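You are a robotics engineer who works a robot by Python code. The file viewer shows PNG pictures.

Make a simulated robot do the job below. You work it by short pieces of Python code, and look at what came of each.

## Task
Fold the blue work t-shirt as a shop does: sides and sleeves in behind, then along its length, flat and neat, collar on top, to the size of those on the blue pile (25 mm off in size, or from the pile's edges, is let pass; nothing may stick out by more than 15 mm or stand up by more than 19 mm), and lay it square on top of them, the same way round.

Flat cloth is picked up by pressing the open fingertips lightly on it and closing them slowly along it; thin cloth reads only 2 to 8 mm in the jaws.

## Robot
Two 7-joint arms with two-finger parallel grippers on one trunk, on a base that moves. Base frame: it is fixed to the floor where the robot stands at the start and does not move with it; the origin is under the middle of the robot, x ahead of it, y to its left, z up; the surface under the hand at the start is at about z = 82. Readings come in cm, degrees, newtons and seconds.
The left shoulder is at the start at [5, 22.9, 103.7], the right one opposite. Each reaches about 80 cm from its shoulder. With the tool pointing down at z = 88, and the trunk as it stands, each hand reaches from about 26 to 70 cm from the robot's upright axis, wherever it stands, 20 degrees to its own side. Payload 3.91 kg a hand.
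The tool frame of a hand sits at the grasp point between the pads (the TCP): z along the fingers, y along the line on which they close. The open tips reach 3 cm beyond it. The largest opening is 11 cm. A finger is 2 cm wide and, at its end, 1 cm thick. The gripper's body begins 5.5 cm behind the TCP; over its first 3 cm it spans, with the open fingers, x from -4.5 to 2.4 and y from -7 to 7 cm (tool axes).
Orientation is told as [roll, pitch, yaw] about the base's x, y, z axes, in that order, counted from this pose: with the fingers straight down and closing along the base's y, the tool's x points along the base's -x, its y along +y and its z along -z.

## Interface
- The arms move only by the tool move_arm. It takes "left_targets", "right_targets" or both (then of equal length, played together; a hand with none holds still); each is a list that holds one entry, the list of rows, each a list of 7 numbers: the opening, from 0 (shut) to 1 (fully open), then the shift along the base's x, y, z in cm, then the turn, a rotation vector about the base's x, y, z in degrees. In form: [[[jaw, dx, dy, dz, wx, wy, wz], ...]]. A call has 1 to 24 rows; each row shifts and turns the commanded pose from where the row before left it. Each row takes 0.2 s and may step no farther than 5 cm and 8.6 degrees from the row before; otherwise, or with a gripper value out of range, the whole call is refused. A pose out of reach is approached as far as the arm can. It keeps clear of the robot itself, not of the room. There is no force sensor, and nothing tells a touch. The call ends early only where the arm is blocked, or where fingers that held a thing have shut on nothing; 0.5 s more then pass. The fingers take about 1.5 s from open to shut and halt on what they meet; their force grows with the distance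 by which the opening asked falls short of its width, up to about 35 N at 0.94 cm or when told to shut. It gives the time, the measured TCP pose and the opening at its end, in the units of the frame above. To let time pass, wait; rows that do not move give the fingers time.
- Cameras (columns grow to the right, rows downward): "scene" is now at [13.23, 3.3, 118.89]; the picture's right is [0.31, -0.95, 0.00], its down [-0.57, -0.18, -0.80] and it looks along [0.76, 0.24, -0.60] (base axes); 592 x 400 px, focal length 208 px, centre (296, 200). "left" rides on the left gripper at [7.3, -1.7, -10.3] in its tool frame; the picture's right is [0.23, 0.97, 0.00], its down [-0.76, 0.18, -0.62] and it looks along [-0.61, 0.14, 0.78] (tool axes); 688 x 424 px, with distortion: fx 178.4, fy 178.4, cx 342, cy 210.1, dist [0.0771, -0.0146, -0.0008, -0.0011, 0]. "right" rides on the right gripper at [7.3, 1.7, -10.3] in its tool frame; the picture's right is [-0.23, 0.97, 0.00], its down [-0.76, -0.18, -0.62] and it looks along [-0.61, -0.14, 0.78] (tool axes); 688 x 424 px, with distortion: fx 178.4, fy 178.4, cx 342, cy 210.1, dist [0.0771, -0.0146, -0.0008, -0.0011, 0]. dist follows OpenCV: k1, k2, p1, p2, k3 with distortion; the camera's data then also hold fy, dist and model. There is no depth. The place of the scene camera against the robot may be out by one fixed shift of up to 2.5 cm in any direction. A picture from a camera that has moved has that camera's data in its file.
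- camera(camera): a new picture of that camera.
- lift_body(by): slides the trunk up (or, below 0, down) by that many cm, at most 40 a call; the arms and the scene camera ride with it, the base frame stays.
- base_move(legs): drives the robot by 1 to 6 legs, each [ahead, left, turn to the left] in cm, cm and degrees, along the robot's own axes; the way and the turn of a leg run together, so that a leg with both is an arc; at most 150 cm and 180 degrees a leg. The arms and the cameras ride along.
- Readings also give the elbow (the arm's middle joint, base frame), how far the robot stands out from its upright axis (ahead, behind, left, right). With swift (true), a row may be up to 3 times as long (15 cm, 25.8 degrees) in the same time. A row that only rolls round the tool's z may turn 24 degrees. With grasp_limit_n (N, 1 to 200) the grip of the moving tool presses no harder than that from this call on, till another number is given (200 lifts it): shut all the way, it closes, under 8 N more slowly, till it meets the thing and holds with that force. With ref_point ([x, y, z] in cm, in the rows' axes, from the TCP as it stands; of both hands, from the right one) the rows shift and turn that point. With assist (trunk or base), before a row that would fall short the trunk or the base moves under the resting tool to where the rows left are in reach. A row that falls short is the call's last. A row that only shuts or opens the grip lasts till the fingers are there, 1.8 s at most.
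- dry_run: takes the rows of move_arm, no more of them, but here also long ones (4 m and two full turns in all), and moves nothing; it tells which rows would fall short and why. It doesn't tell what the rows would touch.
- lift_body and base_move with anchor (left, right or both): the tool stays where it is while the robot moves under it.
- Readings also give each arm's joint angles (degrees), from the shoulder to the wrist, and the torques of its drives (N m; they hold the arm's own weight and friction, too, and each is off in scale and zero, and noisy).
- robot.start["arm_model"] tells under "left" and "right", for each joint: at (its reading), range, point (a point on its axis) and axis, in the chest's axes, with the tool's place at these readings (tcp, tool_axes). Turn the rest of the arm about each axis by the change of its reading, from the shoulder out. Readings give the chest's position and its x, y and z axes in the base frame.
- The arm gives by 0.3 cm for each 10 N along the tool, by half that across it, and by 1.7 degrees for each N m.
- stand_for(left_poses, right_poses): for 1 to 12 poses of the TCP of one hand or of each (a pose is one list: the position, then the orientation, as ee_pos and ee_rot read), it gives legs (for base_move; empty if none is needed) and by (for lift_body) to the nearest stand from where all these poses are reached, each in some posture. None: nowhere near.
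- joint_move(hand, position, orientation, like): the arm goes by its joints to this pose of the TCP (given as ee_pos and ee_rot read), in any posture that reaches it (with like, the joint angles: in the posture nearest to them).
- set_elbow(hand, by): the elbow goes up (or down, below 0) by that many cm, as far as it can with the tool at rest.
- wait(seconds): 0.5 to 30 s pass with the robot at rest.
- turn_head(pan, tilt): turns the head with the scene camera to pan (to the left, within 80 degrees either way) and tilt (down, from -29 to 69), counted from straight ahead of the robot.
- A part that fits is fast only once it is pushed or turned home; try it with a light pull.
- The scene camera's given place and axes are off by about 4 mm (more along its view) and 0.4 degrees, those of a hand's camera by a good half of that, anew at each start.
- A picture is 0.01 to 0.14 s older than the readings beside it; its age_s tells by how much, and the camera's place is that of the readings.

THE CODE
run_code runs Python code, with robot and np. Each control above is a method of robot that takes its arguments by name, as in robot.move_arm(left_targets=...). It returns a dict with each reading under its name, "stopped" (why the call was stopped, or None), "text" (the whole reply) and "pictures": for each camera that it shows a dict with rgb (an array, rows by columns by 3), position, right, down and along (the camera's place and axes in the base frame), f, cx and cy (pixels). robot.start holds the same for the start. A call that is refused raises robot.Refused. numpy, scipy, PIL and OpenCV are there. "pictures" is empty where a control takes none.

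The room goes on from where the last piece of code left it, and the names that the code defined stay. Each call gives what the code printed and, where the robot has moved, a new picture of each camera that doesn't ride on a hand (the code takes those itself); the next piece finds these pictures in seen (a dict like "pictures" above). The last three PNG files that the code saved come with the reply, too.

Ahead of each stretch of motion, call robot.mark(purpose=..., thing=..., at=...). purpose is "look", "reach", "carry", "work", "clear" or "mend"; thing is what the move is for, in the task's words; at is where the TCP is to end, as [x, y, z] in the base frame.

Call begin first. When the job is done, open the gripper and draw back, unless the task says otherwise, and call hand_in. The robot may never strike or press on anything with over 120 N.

Request:
begin()

```text
The code runs in /workdir/runs/start0.
t: 0.0
left_ee_pos: [39.98, 43.02, 107.87]
left_ee_rot: [-0.3, -0.5, 0.1]
left_width: 11.0
left_joint angles: [-13.5, 123.3, 27.1, 88.6, 122.7, -99.5, 13.6]
left_joint torques: [6.39, 11.47, 6.0, -2.9, -0.09, -0.04, -0.12]
left_elbow: [10.91, 48.29, 120.62]
right_ee_pos: [41.42, 3.19, 111.08]
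right_ee_rot: [0.3, -0.2, 0.3]
right_width: 11.0
right_joint angles: [132.3, 4.4, -99.6, 71.3, 131.7, -98.1, 66.1]
right_joint torques: [17.23, 2.76, 4.92, -4.38, 0.07, 0.09, 0.0]
right_elbow: [28.21, -23.29, 124.42]
trunk travel left (down, up): [-25.7, 24.6]
robot x, y, heading: [0.0, -0.13, 0.0]
stands out: [46.0, 30.0, 55.0, 30.0]
chest position: [0.01, 0.0, 103.69]
chest axes: [[1.0, 0.0, 0.0], [0.0, 1.0, 0.0], [0.0, 0.0, 1.0]]
head pan, tilt: [17.8, 36.7]
at 0 s; pictures: scene
```

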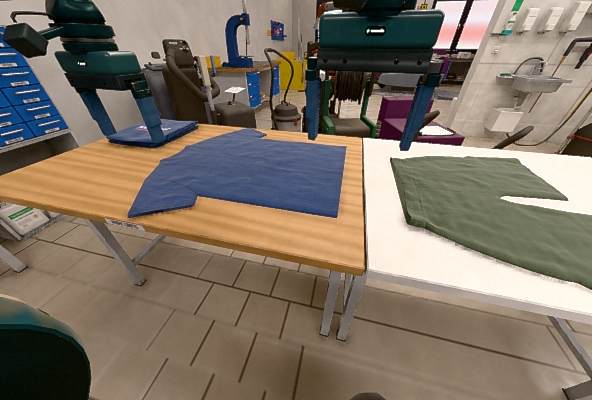

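```python
import numpy as np, cv2
from PIL import Image
print(robot.start.keys())
print(robot.start['arm_model'])
def save(p,name,s=2):
    im=Image.fromarray(p['rgb'].astype(np.uint8)); im=im.resize((im.width*s,im.height*s),Image.LANCZOS); im.save(name)
P0={}
for c in ['scene','left','right']:
    r=robot.camera(camera=c)
    p=r['pictures'][c]; P0[c]=p
    print(c,{k:v for k,v in p.items() if k!='rgb'})
    save(p,c+'.png',2 if c!='scene' else 3)
```

```text
dict_keys(['stopped', 'text', 't', 'left_ee_pos', 'left_ee_rot', 'left_width', 'left_joint angles', 'left_joint torques', 'left_elbow', 'right_ee_pos', 'right_ee_rot', 'right_width', 'right_joint angles', 'right_joint torques', 'right_elbow', 'trunk travel left (down, up)', 'robot x, y, heading', 'stands out', 'chest position', 'chest axes', 'head pan, tilt', 'pictures', 'arm_model'])
{'left': {'at': [-13.53, 123.27, 27.09, 88.56, 122.73, -99.53, 13.57], 'range': [[-66.0, 170.0], [-23.0, 147.0], [-147.0, 147.0], [2.0, 144.0], [-164.0, 164.0], [-115.0, 115.0], [-172.0, 172.0]], 'point': [[5.0, 16.46, 0.0], [5.0, 22.9, 0.0], [6.19, 30.68, 4.96], [10.89, 48.32, 16.86], [20.29, 47.81, 19.6], [39.83, 43.14, 23.17], [39.87, 43.11, 17.67]], 'axis': [[0.0, -1.0, 0.0], [0.9722, 0.0, -0.234], [-0.1284, -0.8361, -0.5334], [0.2685, 0.4885, -0.8303], [-0.9576, 0.2287, -0.1751], [-0.2329, -0.9725, 0.0038], [-0.0085, 0.0059, 0.9999]], 'slides': [False, False, False, False, False, False, False], 'tcp': [39.99, 43.03, 4.17], 'tool_axes': [[-1.0, -0.0019, -0.0085], [-0.0018, 1.0, -0.006], [0.0085, -0.0059, -0.9999]]}, 'right': {'at': [132.3, 4.39, -99.61, 71.27, 131.7, -98.12, 66.14], 'range': [[-66.0, 170.0], [-23.0, 147.0], [-147.0, 147.0], [2.0, 144.0], [-164.0, 164.0], [-115.0, 115.0], [-172.0, 172.0]], 'point': [[5.0, -16.46,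 0.0], [5.0, -22.9, 0.0], [11.86, -23.61, 6.24], [28.2, -23.31, 20.66], [33.29, -15.38, 23.38], [41.36, 3.11, 26.38], [41.38, 3.14, 20.88]], 'axis': [[0.0, -1.0, 0.0], [0.6731, 0.0, -0.7396], [0.7374, -0.0765, 0.6711], [-0.6542, 0.1664, 0.7378], [0.396, 0.9065, 0.1467], [0.9163, -0.4005, 0.0011], [0.0031, 0.0045, -1.0]], 'slides': [False, False, False, False, False, False, False], 'tcp': [41.42, 3.2, 7.38], 'tool_axes': [[-1.0, -0.0044, -0.0032], [-0.0045, 1.0, 0.0045], [0.0031, 0.0045, -1.0]]}}
scene {'position': array([ 13.23,   3.3 , 118.89]), 'right': array([ 0.3053, -0.9523,  0.    ]), 'down': array([-0.5687, -0.1823, -0.8021]), 'along': array([ 0.7638,  0.2449, -0.5972]), 'f': 208.4, 'cx': 296.0, 'cy': 200.0, 'age_s': 0.031}
left {'position': array([ 32.64,  41.39, 118.06]), 'right': array([-0.2292,  0.9734, -0.0076]), 'down': array([0.7554, 0.1828, 0.6293]), 'along': array([ 0.614 ,  0.1384, -0.7771]), 'f': 178.4, 'cx': 342.0, 'cy': 210.1, 'fy': 178.4, 'dist': array([ 0.0771, -0.0146, -0.0008, -0.0011,  0.    ]), 'model': 'radial', 'age_s': 0.042}
right {'position': array([ 34.13,   4.78, 121.28]), 'right': array([0.2227, 0.9748, 0.0056]), 'down': array([ 0.7598, -0.1771,  0.6255]), 'along': array([ 0.6108, -0.135 , -0.7802]), 'f': 178.4, 'cx': 342.0, 'cy': 210.1, 'fy': 178.4, 'dist': array([ 0.0771, -0.0146, -0.0008, -0.0011,  0.    ]), 'model': 'radial', 'age_s': 0.047}
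at 0 s; pictures: scene.png, left.png, right.png
```

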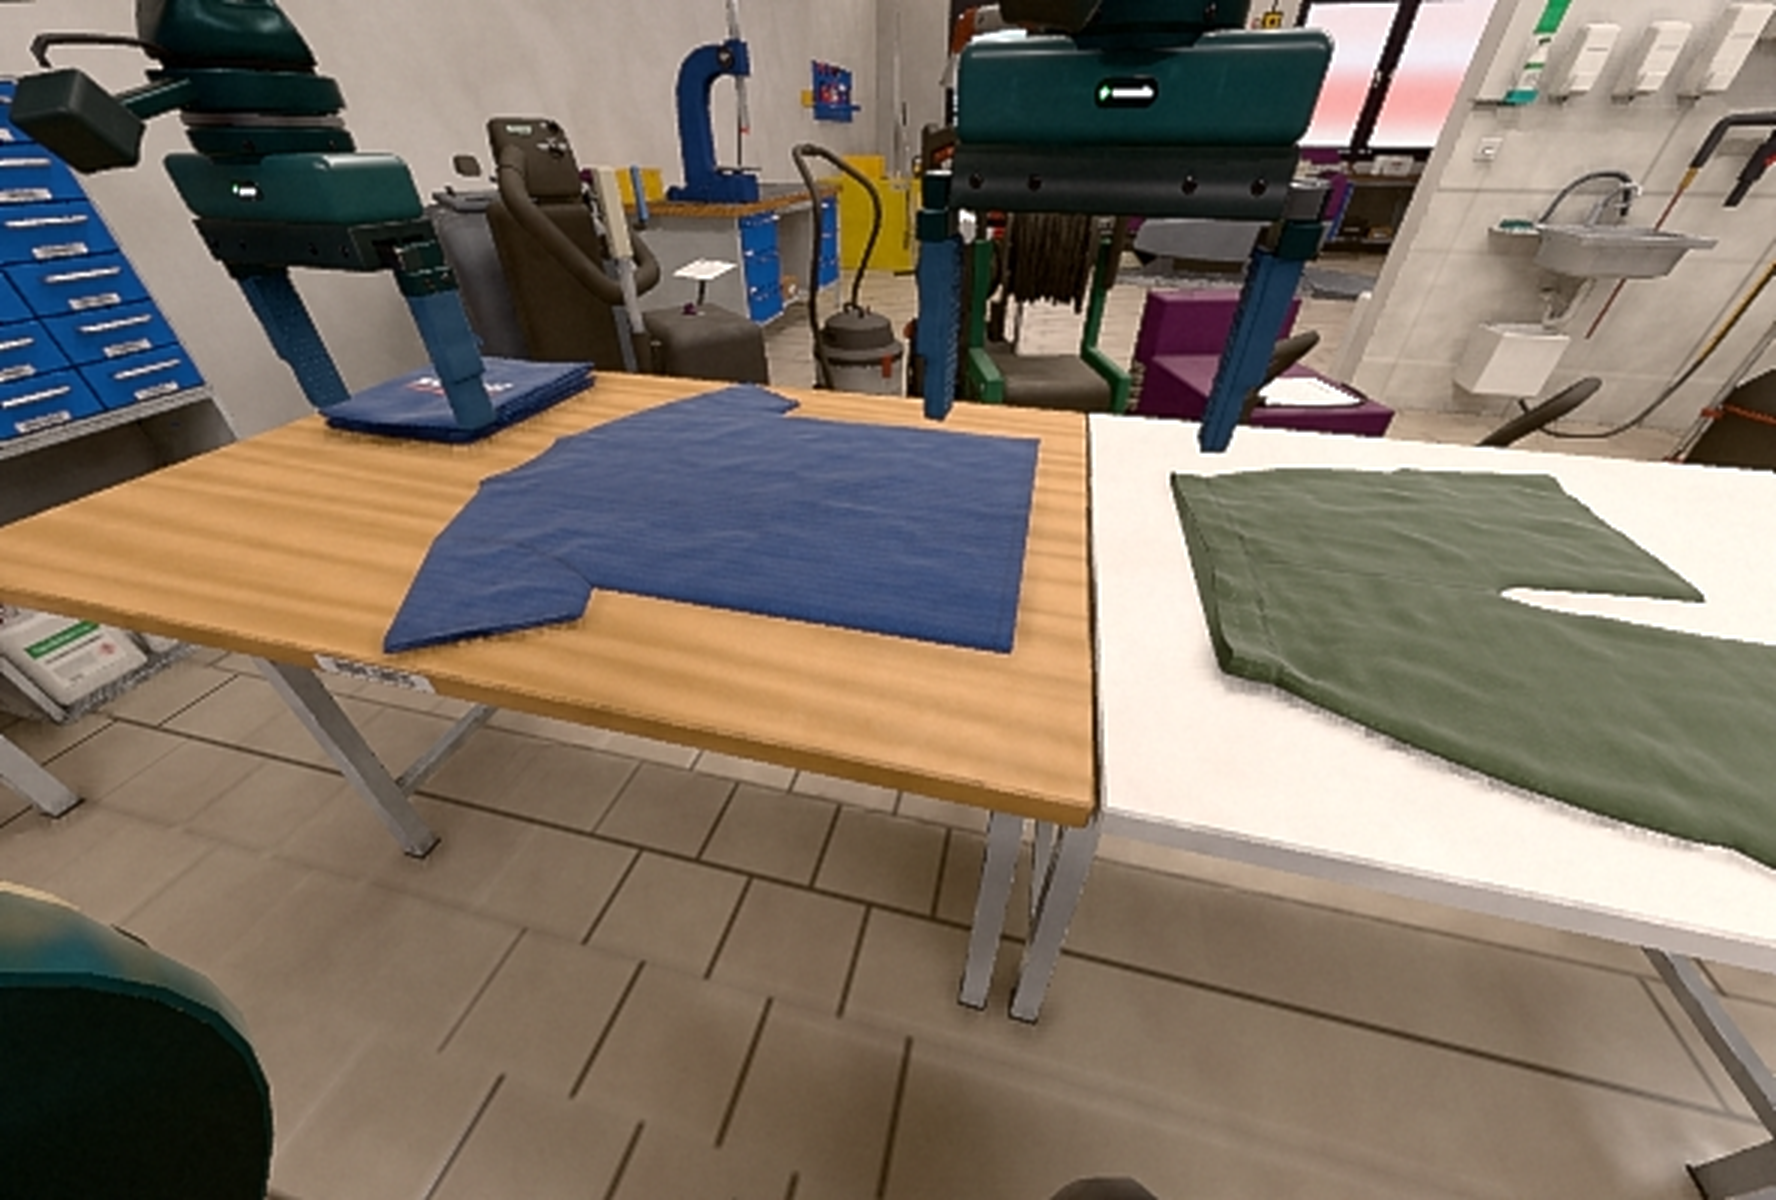

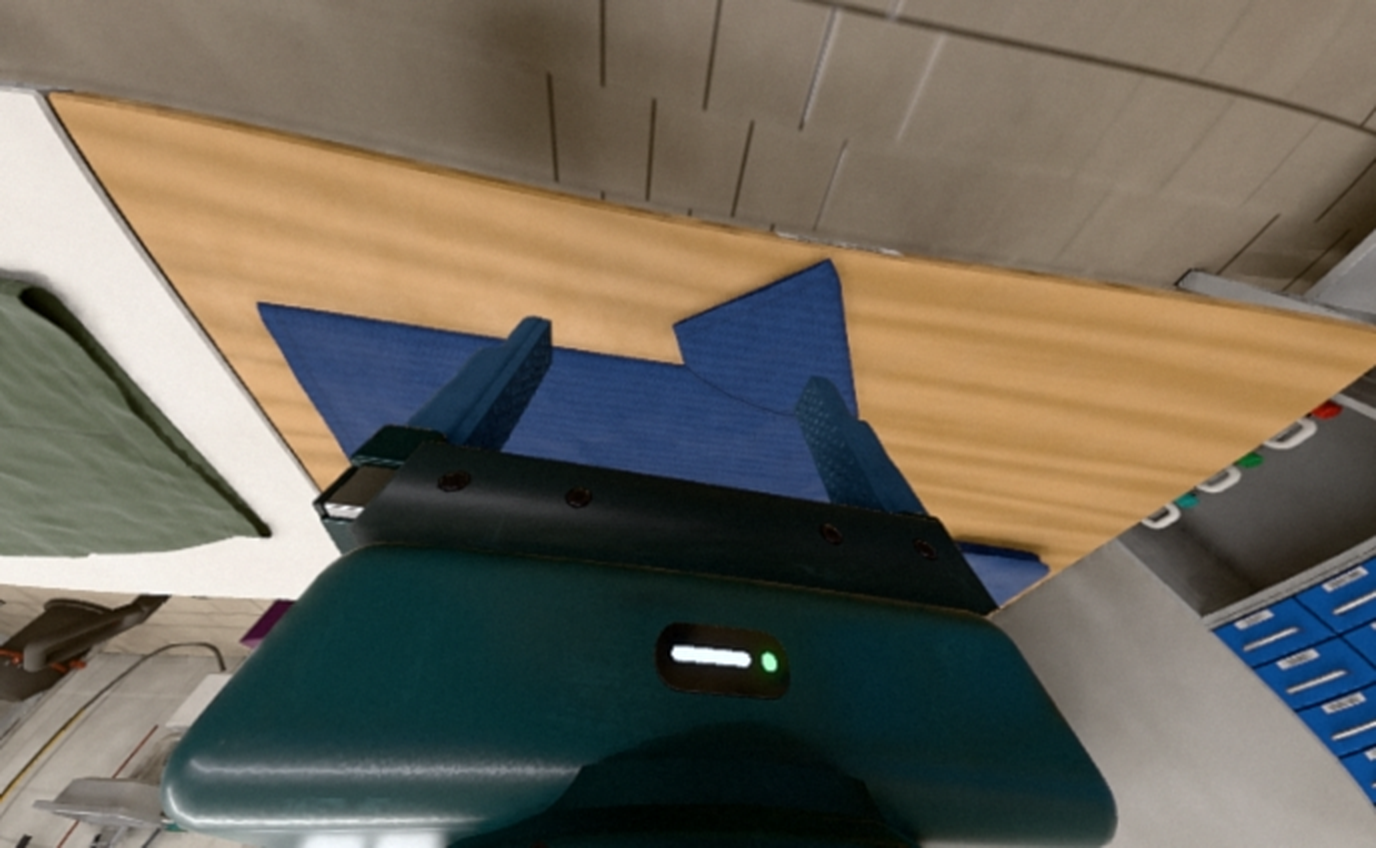

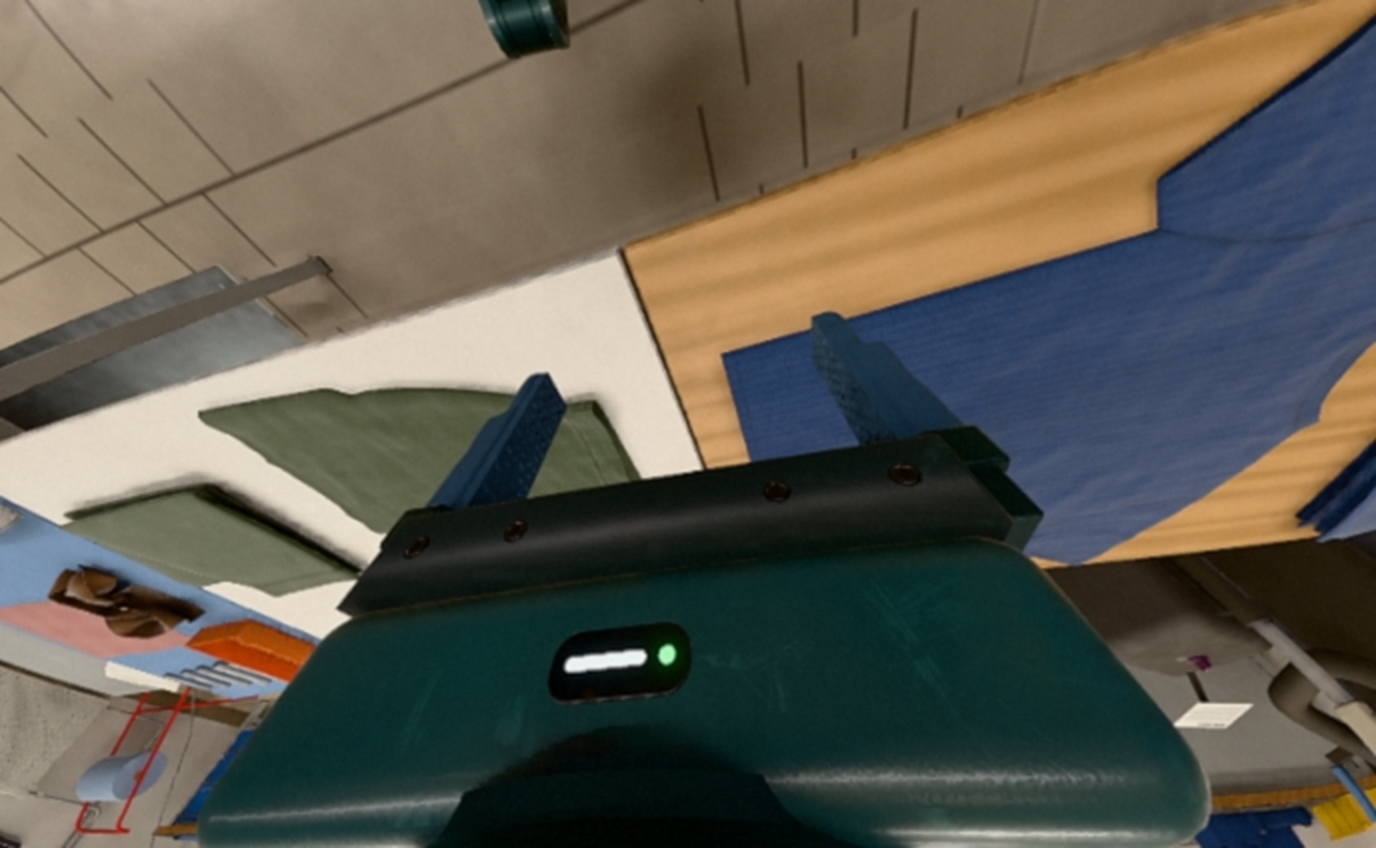

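```python
def ray(p,u,v):
    x=(u-p['cx'])/p['f']; y=(v-p['cy'])/p.get('fy',p['f'])
    if 'dist' in p:
        K=np.array([[p['f'],0,p['cx']],[0,p['fy'],p['cy']],[0,0,1.]])
        x,y=cv2.undistortPointsIter(np.array([[[u,v]]],float),K,np.array(p['dist']),None,None,(cv2.TERM_CRITERIA_COUNT|cv2.TERM_CRITERIA_EPS,100,1e-9))[0,0]
    d=p['along']+x*p['right']+y*p['down']
    return d/np.linalg.norm(d)
def bp(p,u,v,z=82):
    d=ray(p,u,v); o=np.array(p['position']); return o+d*(z-o[2])/d[2]
def proj(p,X):
    X=np.asarray(X,float)-p['position']
    zc=X@p['along']; x=X@p['right']/zc; y=X@p['down']/zc
    bad=zc<=0.1
    if 'dist' in p:
        k1,k2,p1,p2,k3=p['dist']; r2=x*x+y*y
        bad=bad|(r2>4.8)
        f=1+k1*r2+k2*r2**2+k3*r2**3
        x,y=x*f+2*p1*x*y+p2*(r2+2*x*x), y*f+p1*(r2+2*y*y)+2*p2*x*y
    u=p['cx']+p['f']*x; v=p['cy']+p.get('fy',p['f'])*y
    return np.where(bad,-1e4,u),np.where(bad,-1e4,v)
def ortho(p,name,xr=(25,135),yr=(-10,130),z=82,s=8,grid=10,pts=None):
    # picture: up = +x, left = +y
    xs=np.arange(xr[1],xr[0],-1/s); ys=np.arange(yr[1],yr[0],-1/s)
    X,Y=np.meshgrid(xs,ys,indexing='ij')
    u,v=proj(p,np.stack([X,Y,np.full_like(X,z)],-1))
    im=cv2.remap(p['rgb'].astype(np.uint8),u.astype(np.float32),v.astype(np.float32),cv2.INTER_CUBIC)
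    raw=im.copy()
    if grid:
        ov=im.copy()
        for x in np.arange(np.ceil(xr[0]/grid)*grid,xr[1],grid):
            r=int(round((xr[1]-x)*s)); cv2.line(ov,(0,r),(im.shape[1],r),(255,255,255),1); cv2.putText(im,'%g'%x,(2,r-2),0,0.45,(255,0,0),1);cv2.putText(ov,'%g'%x,(2,r-2),0,0.45,(255,0,0),1)
        for y in np.arange(np.ceil(yr[0]/grid)*grid,yr[1],grid):
            c=int(round((yr[1]-y)*s)); cv2.line(ov,(c,0),(c,im.shape[0]),(255,255,255),1); cv2.putText(im,'%g'%y,(c+2,12),0,0.45,(255,0,0),1);cv2.putText(ov,'%g'%y,(c+2,12),0,0.45,(255,0,0),1)
        im=cv2.addWeighted(im,0.7,ov,0.3,0)
    if pts is not None:
        for q in pts: cv2.circle(im,(int(round((yr[1]-q[1])*s)),int(round((xr[1]-q[0])*s))),3,(255,0,0),1)
    if name: Image.fromarray(im).save(name)
    return raw
def tri(obs):
    A=np.zeros((3,3));b=np.zeros(3)
    for p,u,v in obs:
        d=ray(p,u,v);M=np.eye(3)-np.outer(d,d);A+=M;b+=M@p['position']
    X=np.linalg.solve(A,b)
    return X,[round(float(np.linalg.norm(np.cross(X-p['position'],ray(p,u,v)))),2) for p,u,v in obs]
for c in P0: ortho(P0[c],'o_'+c+'.png')
L,R,S=P0['left'],P0['right'],P0['scene']
print('hem near',tri([(L,129,151.5),(R,361,177)]),tri([(L,129,151.5),(R,361,177),(S,337,217)]))
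print('armpit',tri([(L,342,182),(R,579,114.5)]))
print('sleeve in',tri([(L,336.5,162.5),(R,578.5,90)]))
print('table corner',tri([(L,24.5,46.5),(R,311,124)]))
```

```text
hem near (array([55.81785516,  4.86387553, 82.63168946]), [0.32, 0.32]) (array([55.57593784,  5.23127594, 82.93194027]), [0.35, 0.47, 0.4])
armpit (array([52.52923616, 45.80964128, 82.60314735]), [0.14, 0.14])
sleeve in (array([48.19464977, 43.6247626 , 82.60500565]), [0.23, 0.23])
table corner (array([42.3061824 , -3.16011603, 81.81385071]), [0.35, 0.35])
at 0 s; pictures: o_scene.png, o_left.png, o_right.png
```

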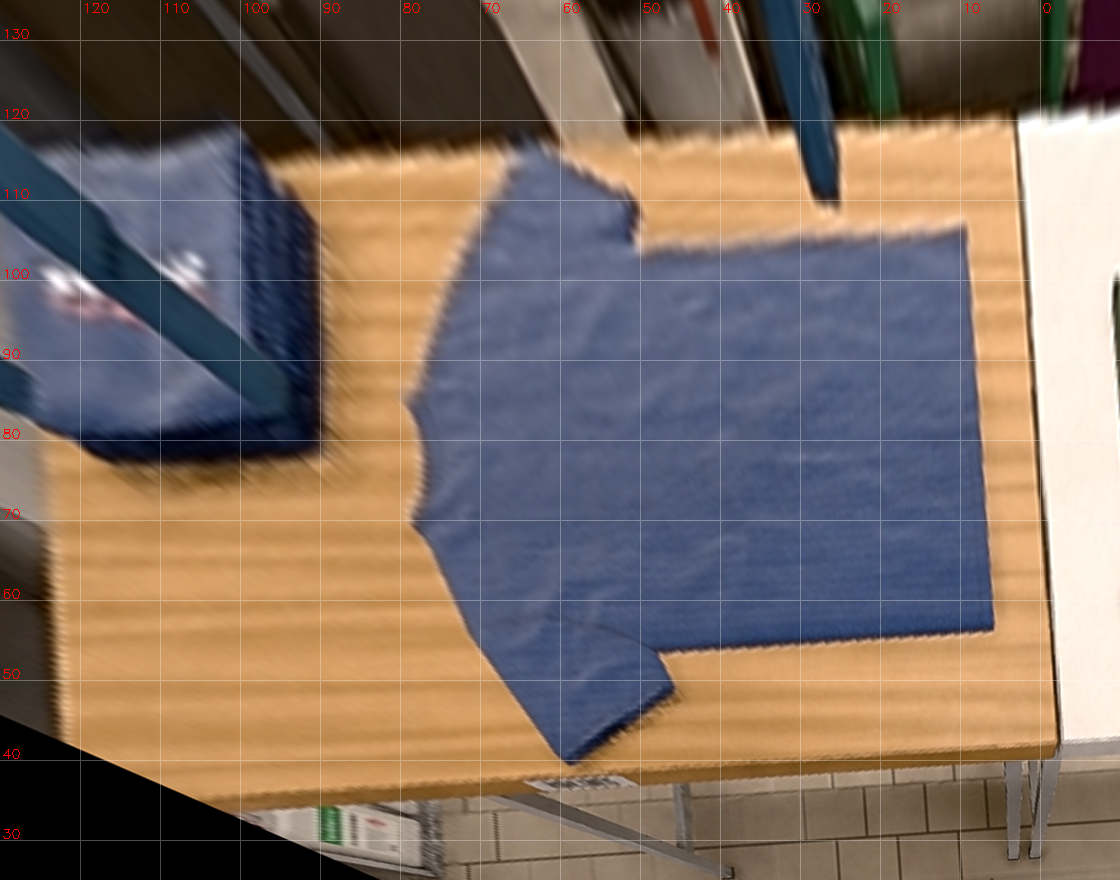

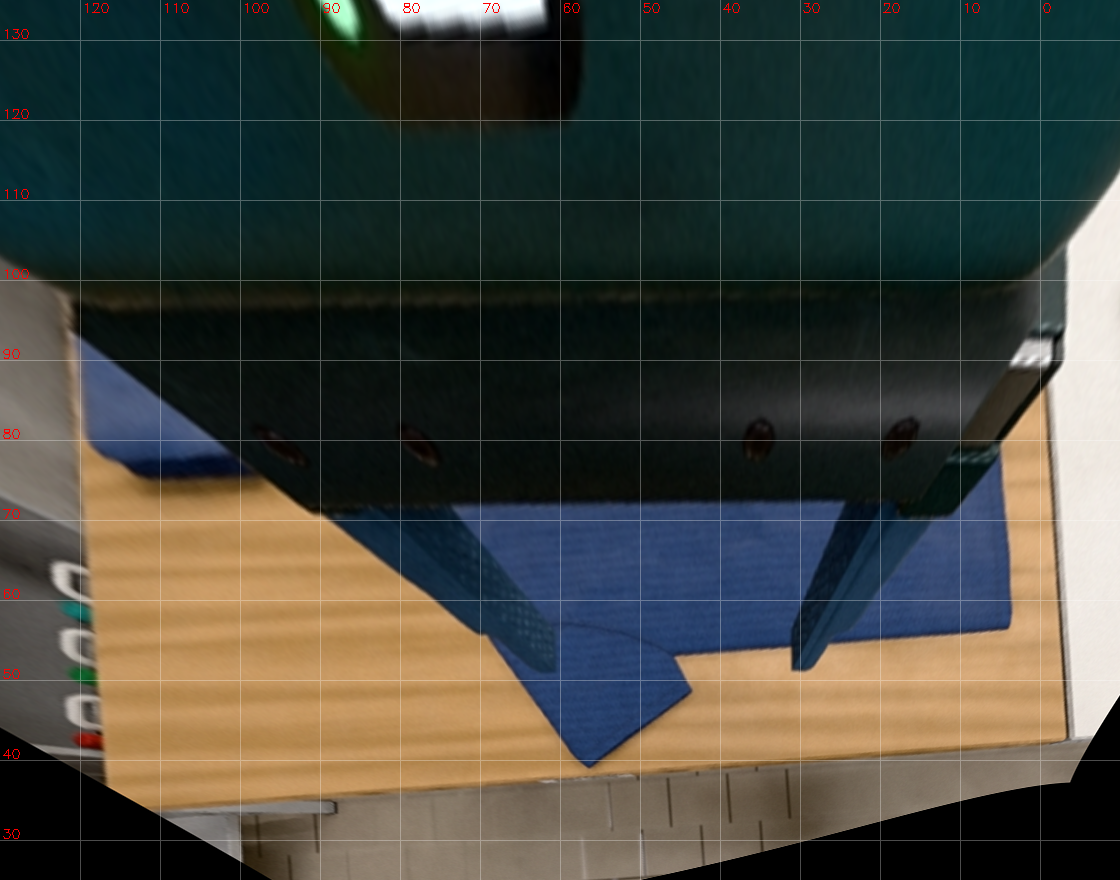

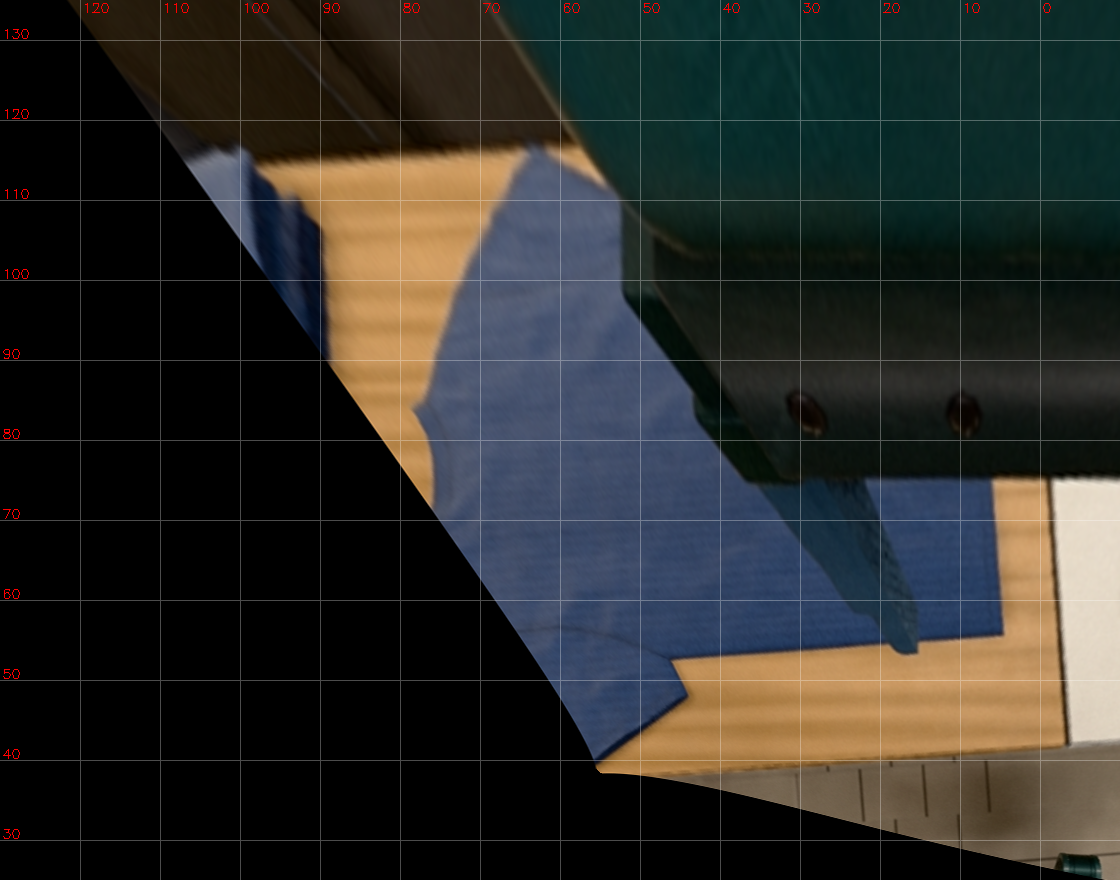

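```python
robot.mark(purpose="look",thing="room in front of and beside the table",at=[39.98,43.02,107.87])
r=robot.turn_head(pan=50,tilt=58)
print(r['text'])
p=robot.camera(camera='scene')['pictures']['scene']; S1=p
save(p,'scene.png',3)
ortho(p,'floor.png',xr=(-80,200),yr=(-80,260),z=0,s=3,grid=20)
im=Image.fromarray(P0['scene']['rgb'].astype(np.uint8)).crop((95,105,215,160)).resize((1440,660),Image.LANCZOS); im.save('crop.png')
```

```text
t: 1.4
left_ee_pos: [39.98, 43.02, 107.87]
left_ee_rot: [-0.3, -0.5, 0.1]
left_width: 11.0
left_joint angles: [-13.5, 123.3, 27.1, 88.6, 122.7, -99.5, 13.6]
left_joint torques: [6.7, 11.79, 5.96, -2.99, -0.08, -0.07, -0.1]
left_elbow: [10.91, 48.29, 120.62]
right_ee_pos: [41.41, 3.19, 111.08]
right_ee_rot: [0.3, -0.2, 0.3]
right_width: 11.0
right_joint angles: [132.3, 4.4, -99.6, 71.3, 131.7, -98.1, 66.1]
right_joint torques: [17.02, 3.06, 4.81, -4.3, 0.07, 0.06, 0.01]
right_elbow: [28.21, -23.29, 124.42]
trunk travel left (down, up): [-25.7, 24.6]
robot x, y, heading: [0.0, -0.13, 0.0]
stands out: [46.0, 30.0, 55.0, 30.0]
chest position: [0.01, 0.0, 103.69]
chest axes: [[1.0, 0.0, 0.0], [0.0, 1.0, 0.0], [0.0, 0.0, 1.0]]
head pan, tilt: [50.0, 58.0]
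at 1 s; pictures: scene, scene.png, floor.png, crop.png
```

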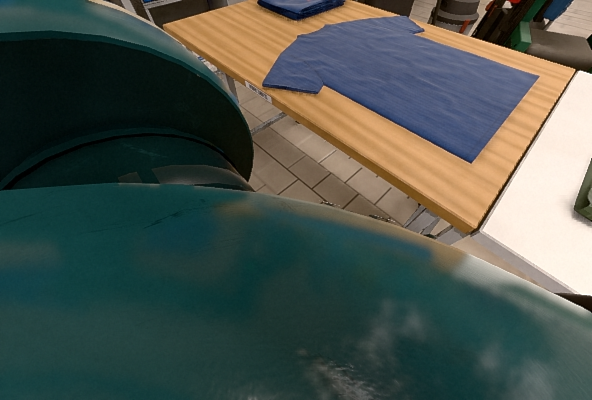

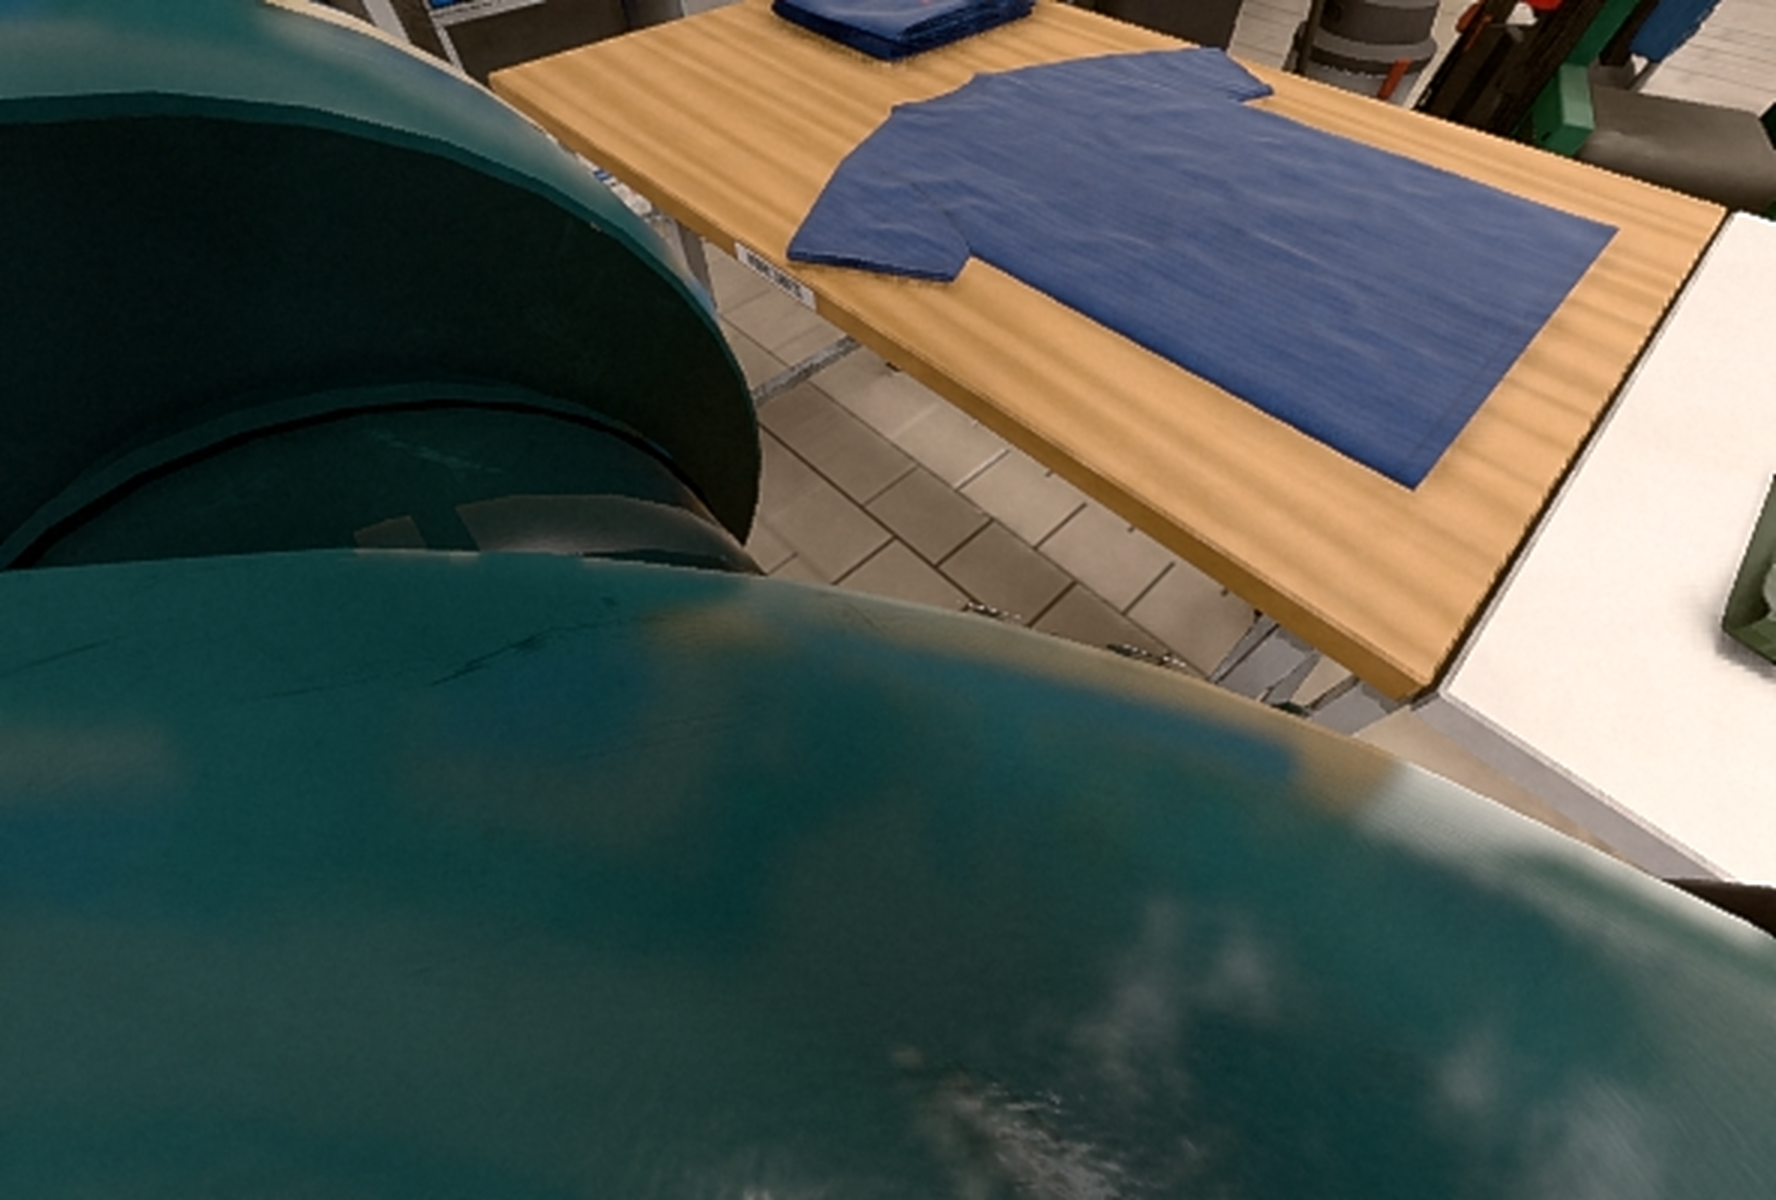

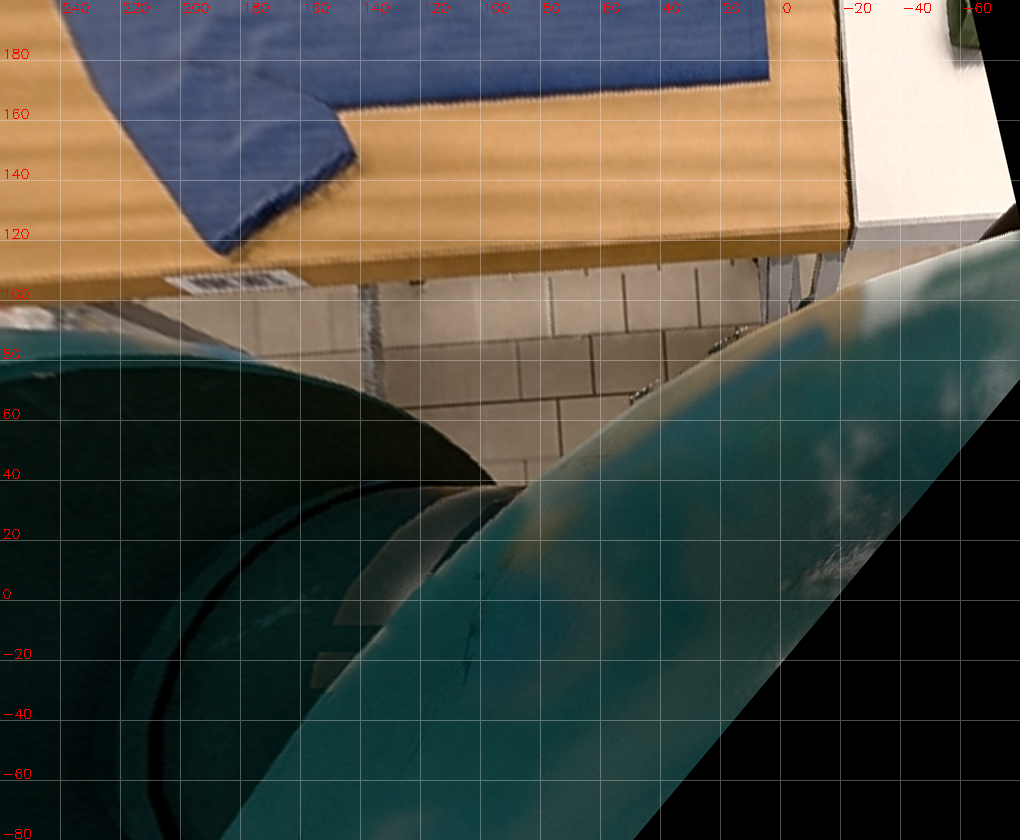

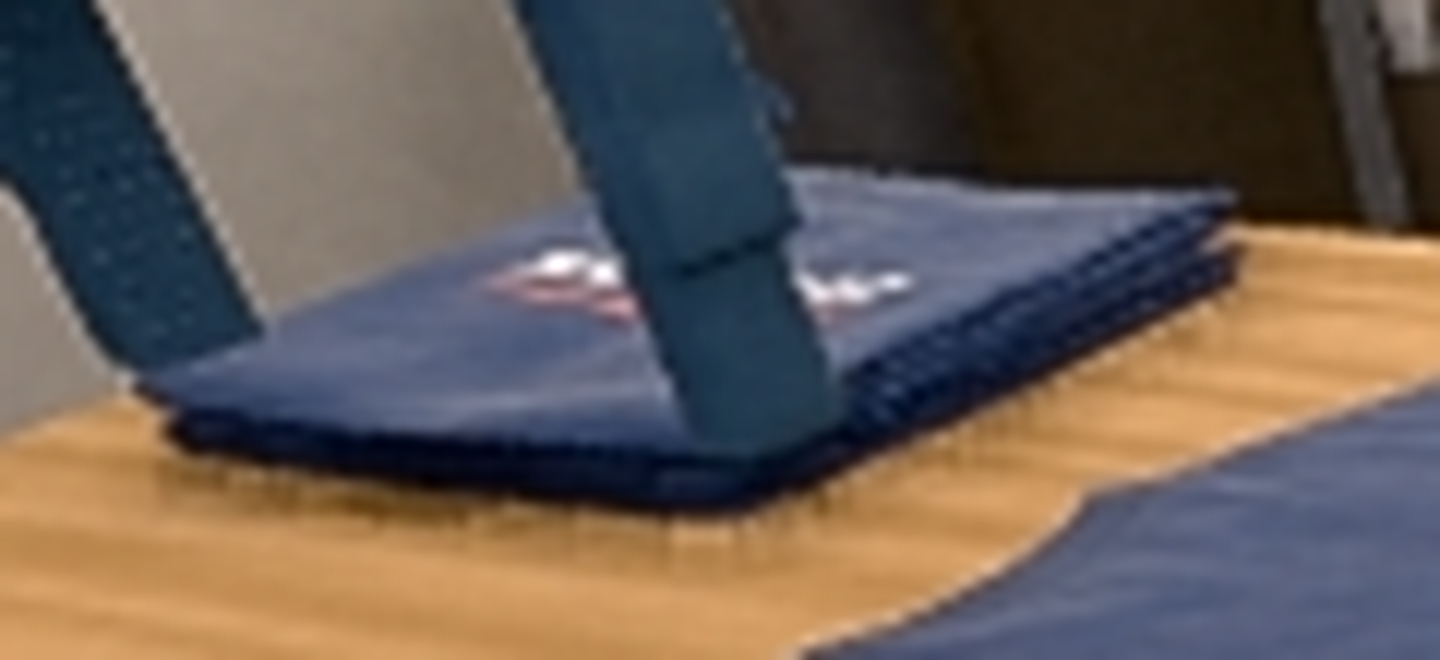

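```python
r=robot.camera(camera='scene'); print(r['text'])
print({k:v for k,v in S1.items() if k!='rgb'})
S=P0['scene']
for n,(u,v) in dict(leg=(21,270),cab1=(22,238),cab2=(65,215),tleg=(141,284),tleg2=(324,335)).items(): print(n,bp(S,u,v,0).round(1))
ortho(S,'floor.png',xr=(0,300),yr=(-60,320),z=0,s=3,grid=20)
ortho(P0['left'],'floor2.png',xr=(-20,280),yr=(-60,320),z=0,s=3,grid=20)
ortho(S1,'o_scene.png')
```

```text
taken
{'position': array([  8.26,   6.35, 115.3 ]), 'right': array([ 0.7658, -0.643 ,  0.    ]), 'down': array([-0.545 , -0.6491, -0.5306]), 'along': array([ 0.3412,  0.4064, -0.8476]), 'f': 208.4, 'cx': 296.0, 'cy': 200.0, 'age_s': 0.031}
leg [ 36.5 200.9   0. ]
cab1 [ 54.6 237.4   0. ]
cab2 [ 83. 237.   0.]
tleg [ 52.9 116.9   0. ]
tleg2 [59.7  3.2  0. ]
at 1 s; pictures: floor.png, floor2.png, o_scene.png
```

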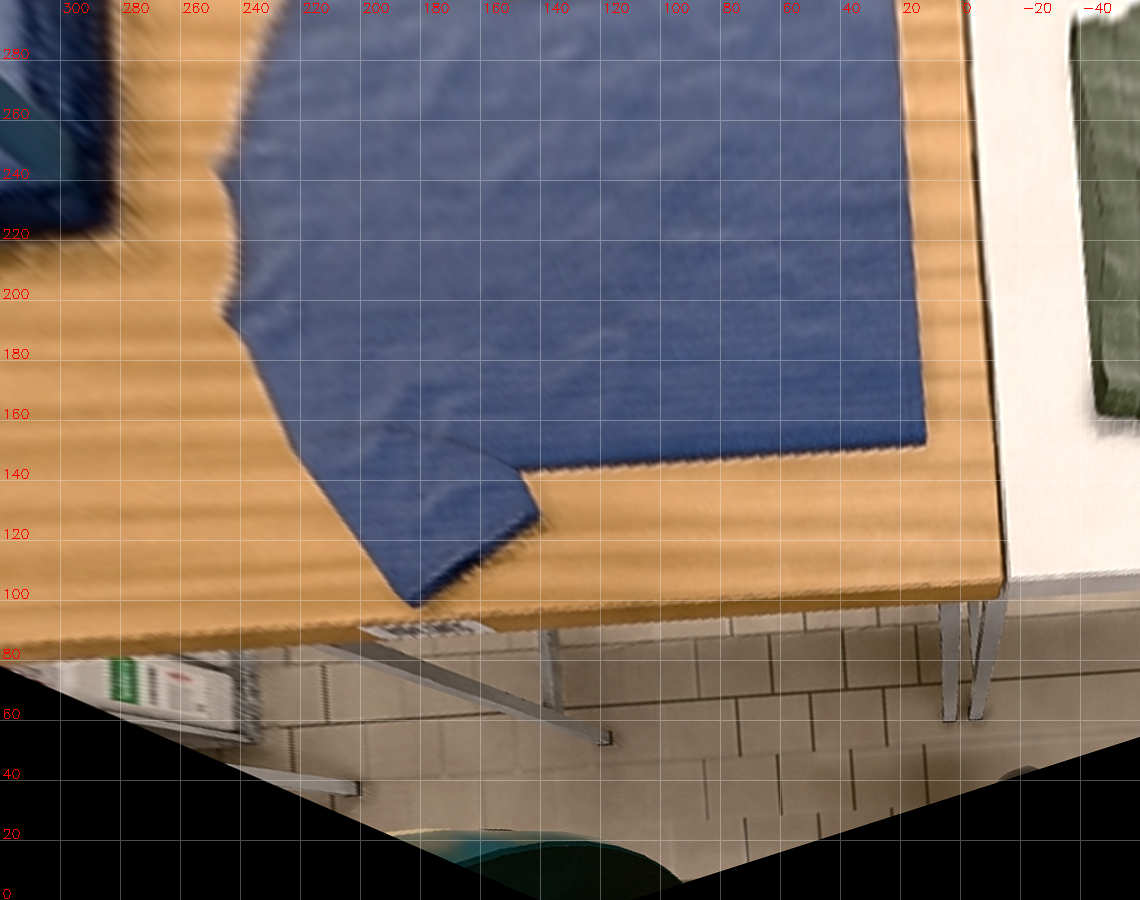

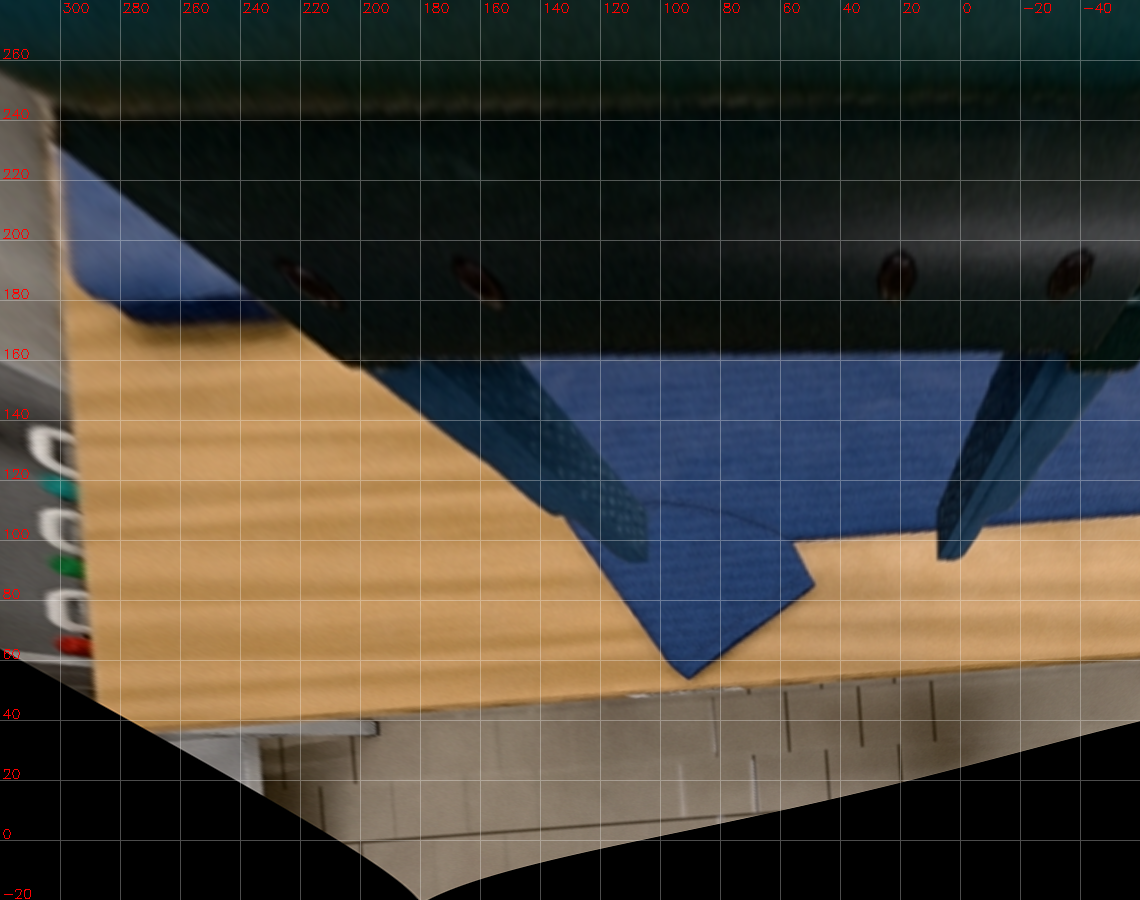

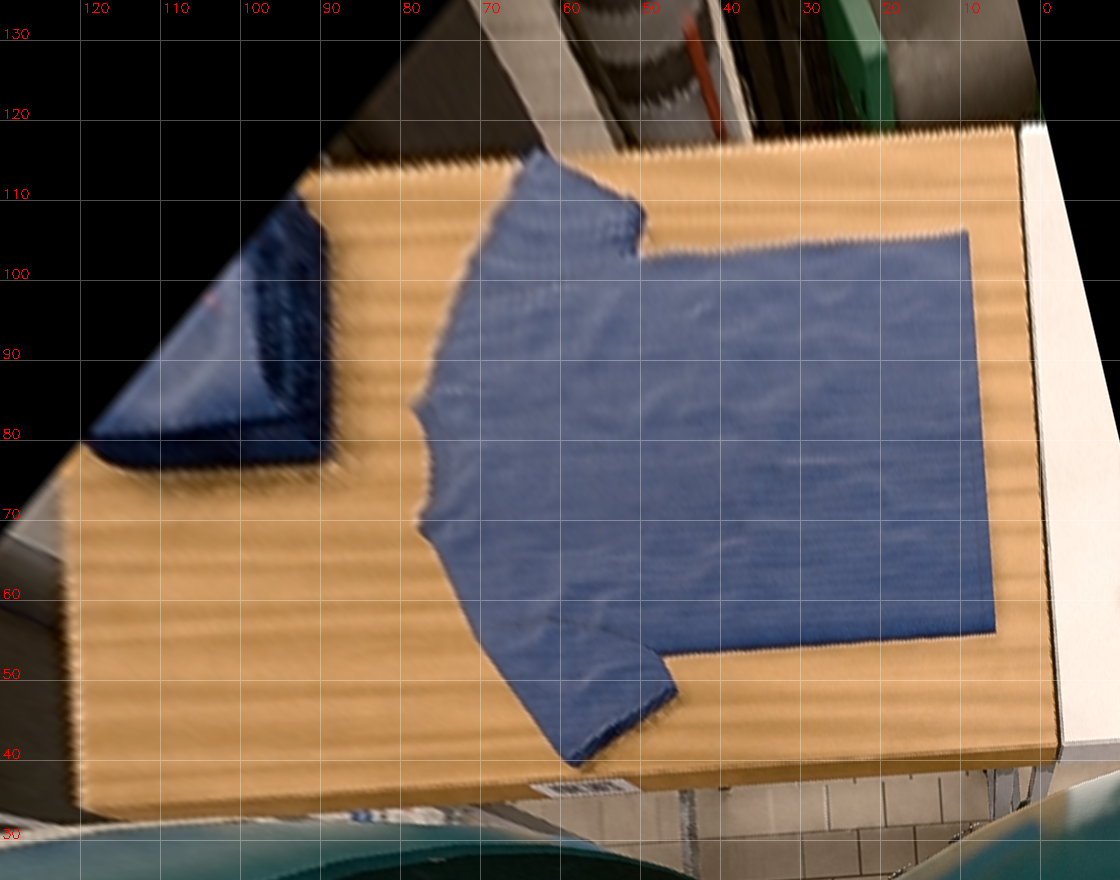

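```python
from scipy.spatial.transform import Rotation as Ro, Slerp
TH=np.radians(3.4); O=np.array([42.3,-3.2]); A_=np.array([np.cos(TH),np.sin(TH)]); L_=np.array([-np.sin(TH),np.cos(TH)])
def T2B(a,l,z): return np.array([*(O+a*A_+l*L_),z])
def B2T(X): d=np.asarray(X)[:2]-O; return np.array([d@A_,d@L_,X[2] if len(X)>2 else 0])
def rot(rpy): return Ro.from_euler('xyz',rpy,degrees=True)
ST={}; CMD={}
def upd(r,sync=True):
    ST.update({k:v for k,v in r.items() if k not in('pictures','text')})
    if sync:
        for h in('left','right'):
            j=CMD[h][2] if h in CMD else 1.0
            CMD[h]=[np.array(ST[h+'_ee_pos'],float),rot(ST[h+'_ee_rot']),j]
    return r
def show(tq=False):
    for h in('left','right'):
        print(h,'T',B2T(ST[h+'_ee_pos']).round(2),'cmd',B2T(CMD[h][0]).round(2),'rot',ST[h+'_ee_rot'],'w',ST[h+'_width'],'q',ST[h+'_joint angles'],'elb',ST[h+'_elbow'], ST[h+'_joint torques'] if tq else '')
    print('t',ST['t'],'base',ST['robot x, y, heading'],'chest',ST['chest position'],'out',ST['stands out'],'stopped',ST['stopped'])
def rows_from(h,poses):
    p,R,j=CMD[h]; rows=[]
    for q,Q,jj in poses:
        rows.append([float(jj),*map(float,np.asarray(q)-p),*map(float,(Q*R.inv()).as_rotvec(degrees=True))]); p,R=np.asarray(q),Q
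    return rows
def ease(n):
    t=np.arange(1,n+1)/n; return 0.5*t+0.5*(3*t*t-2*t**3)
def line(h,p,R=None,j=None,n=10,start=None,via=None):
    p0,R0,j0=start or CMD[h]; R=R0 if R is None else R; j=j0 if j is None else j
    sl=Slerp([0,1],Ro.concatenate([R0,R])); p=np.asarray(p,float); out=[]
    for s in np.clip(ease(n),0,1):
        q=p0+(p-p0)*s if via is None else (1-s)**2*p0+2*s*(1-s)*np.asarray(via)+s*s*p
        out.append((q,sl(s),j0+(j-j0)*s))
    return out
def play(left=None,right=None,dry=False,**kw):
    a={}
    if left is not None:a['left_targets']=[rows_from('left',left)]
    if right is not None:a['right_targets']=[rows_from('right',right)]
    if dry:
        r=robot.dry_run(**a); print(r['text']); return r
    r=robot.move_arm(**a,**kw); upd(r,sync=False)
    for h,ps in(('left',left),('right',right)):
        if ps is not None: CMD[h]=[np.asarray(ps[-1][0],float),ps[-1][1],ps[-1][2]]
    if r['stopped']: print('STOPPED',r['text']); upd(r)
    return r
def cam(c): return robot.camera(camera=c)['pictures'][c]
robot.mark(purpose="reach",thing="near side of the blue work t-shirt",at=[28,22.5,103])
upd(robot.lift_body(by=12)); show()
pl=line('left',[29,22.5,104],rot([0,0,-90]),0.4,n=14); pr=line('right',[37.5,-27,104],rot([0,0,90]),0.4,n=14)
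r=play(pl,pr,dry=True)
```

```text
left T [  0.44  46.29 119.76] cmd [  0.44  46.29 119.76] rot [-0.4, -0.4, 0.1] w 11.0 q [-13.5, 123.3, 27.0, 88.6, 122.8, -99.5, 13.6] elb [10.9, 48.3, 132.5] 
right T [ -0.46   6.41 122.99] cmd [ -0.46   6.41 122.99] rot [0.2, -0.2, 0.2] w 11.0 q [132.4, 4.4, -99.8, 71.3, 131.8, -98.0, 66.1] elb [28.18, -23.3, 136.31] 
t 3.4 base [0.0, -0.13, 0.0] chest [0.04, 0.02, 115.64] out [46.0, 30.0, 55.0, 30.0] stopped None
every row is in reach
at 3 s; pictures: scene
```

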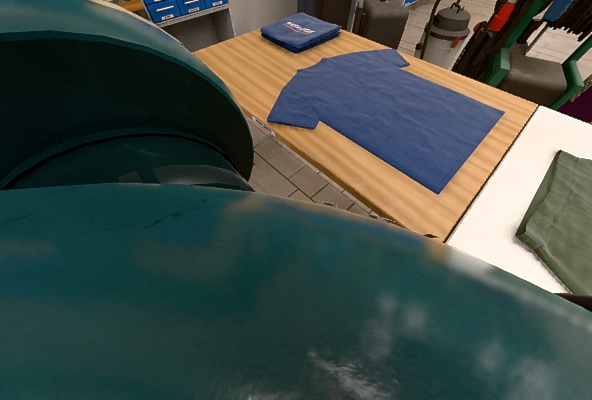

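```python
S2=seen['scene']
play(pl,pr); show()
H1={c:cam(c) for c in('left','right')}
for c in H1: save(H1[c],c+'.png',2)
```

```text
left T [-11.8   26.37 104.16] cmd [-11.75  26.44 104.  ] rot [0.1, 0.2, -90.3] w 4.39 q [-27.6, 124.6, 40.0, 139.2, 115.6, -72.3, -25.4] elb [14.99, 47.69, 131.51] 
right T [ -6.25 -23.48 104.02] cmd [ -6.2  -23.47 104.  ] rot [0.2, 0.1, 90.3] w 4.39 q [112.1, 65.5, -100.8, 120.9, 102.7, -93.6, -35.4] elb [18.7, -50.3, 120.8] 
t 6.6 base [0.0, -0.13, 0.0] chest [0.03, -0.01, 115.67] out [43.0, 30.0, 54.0, 57.0] stopped None
at 7 s; pictures: scene, left.png, right.png
```

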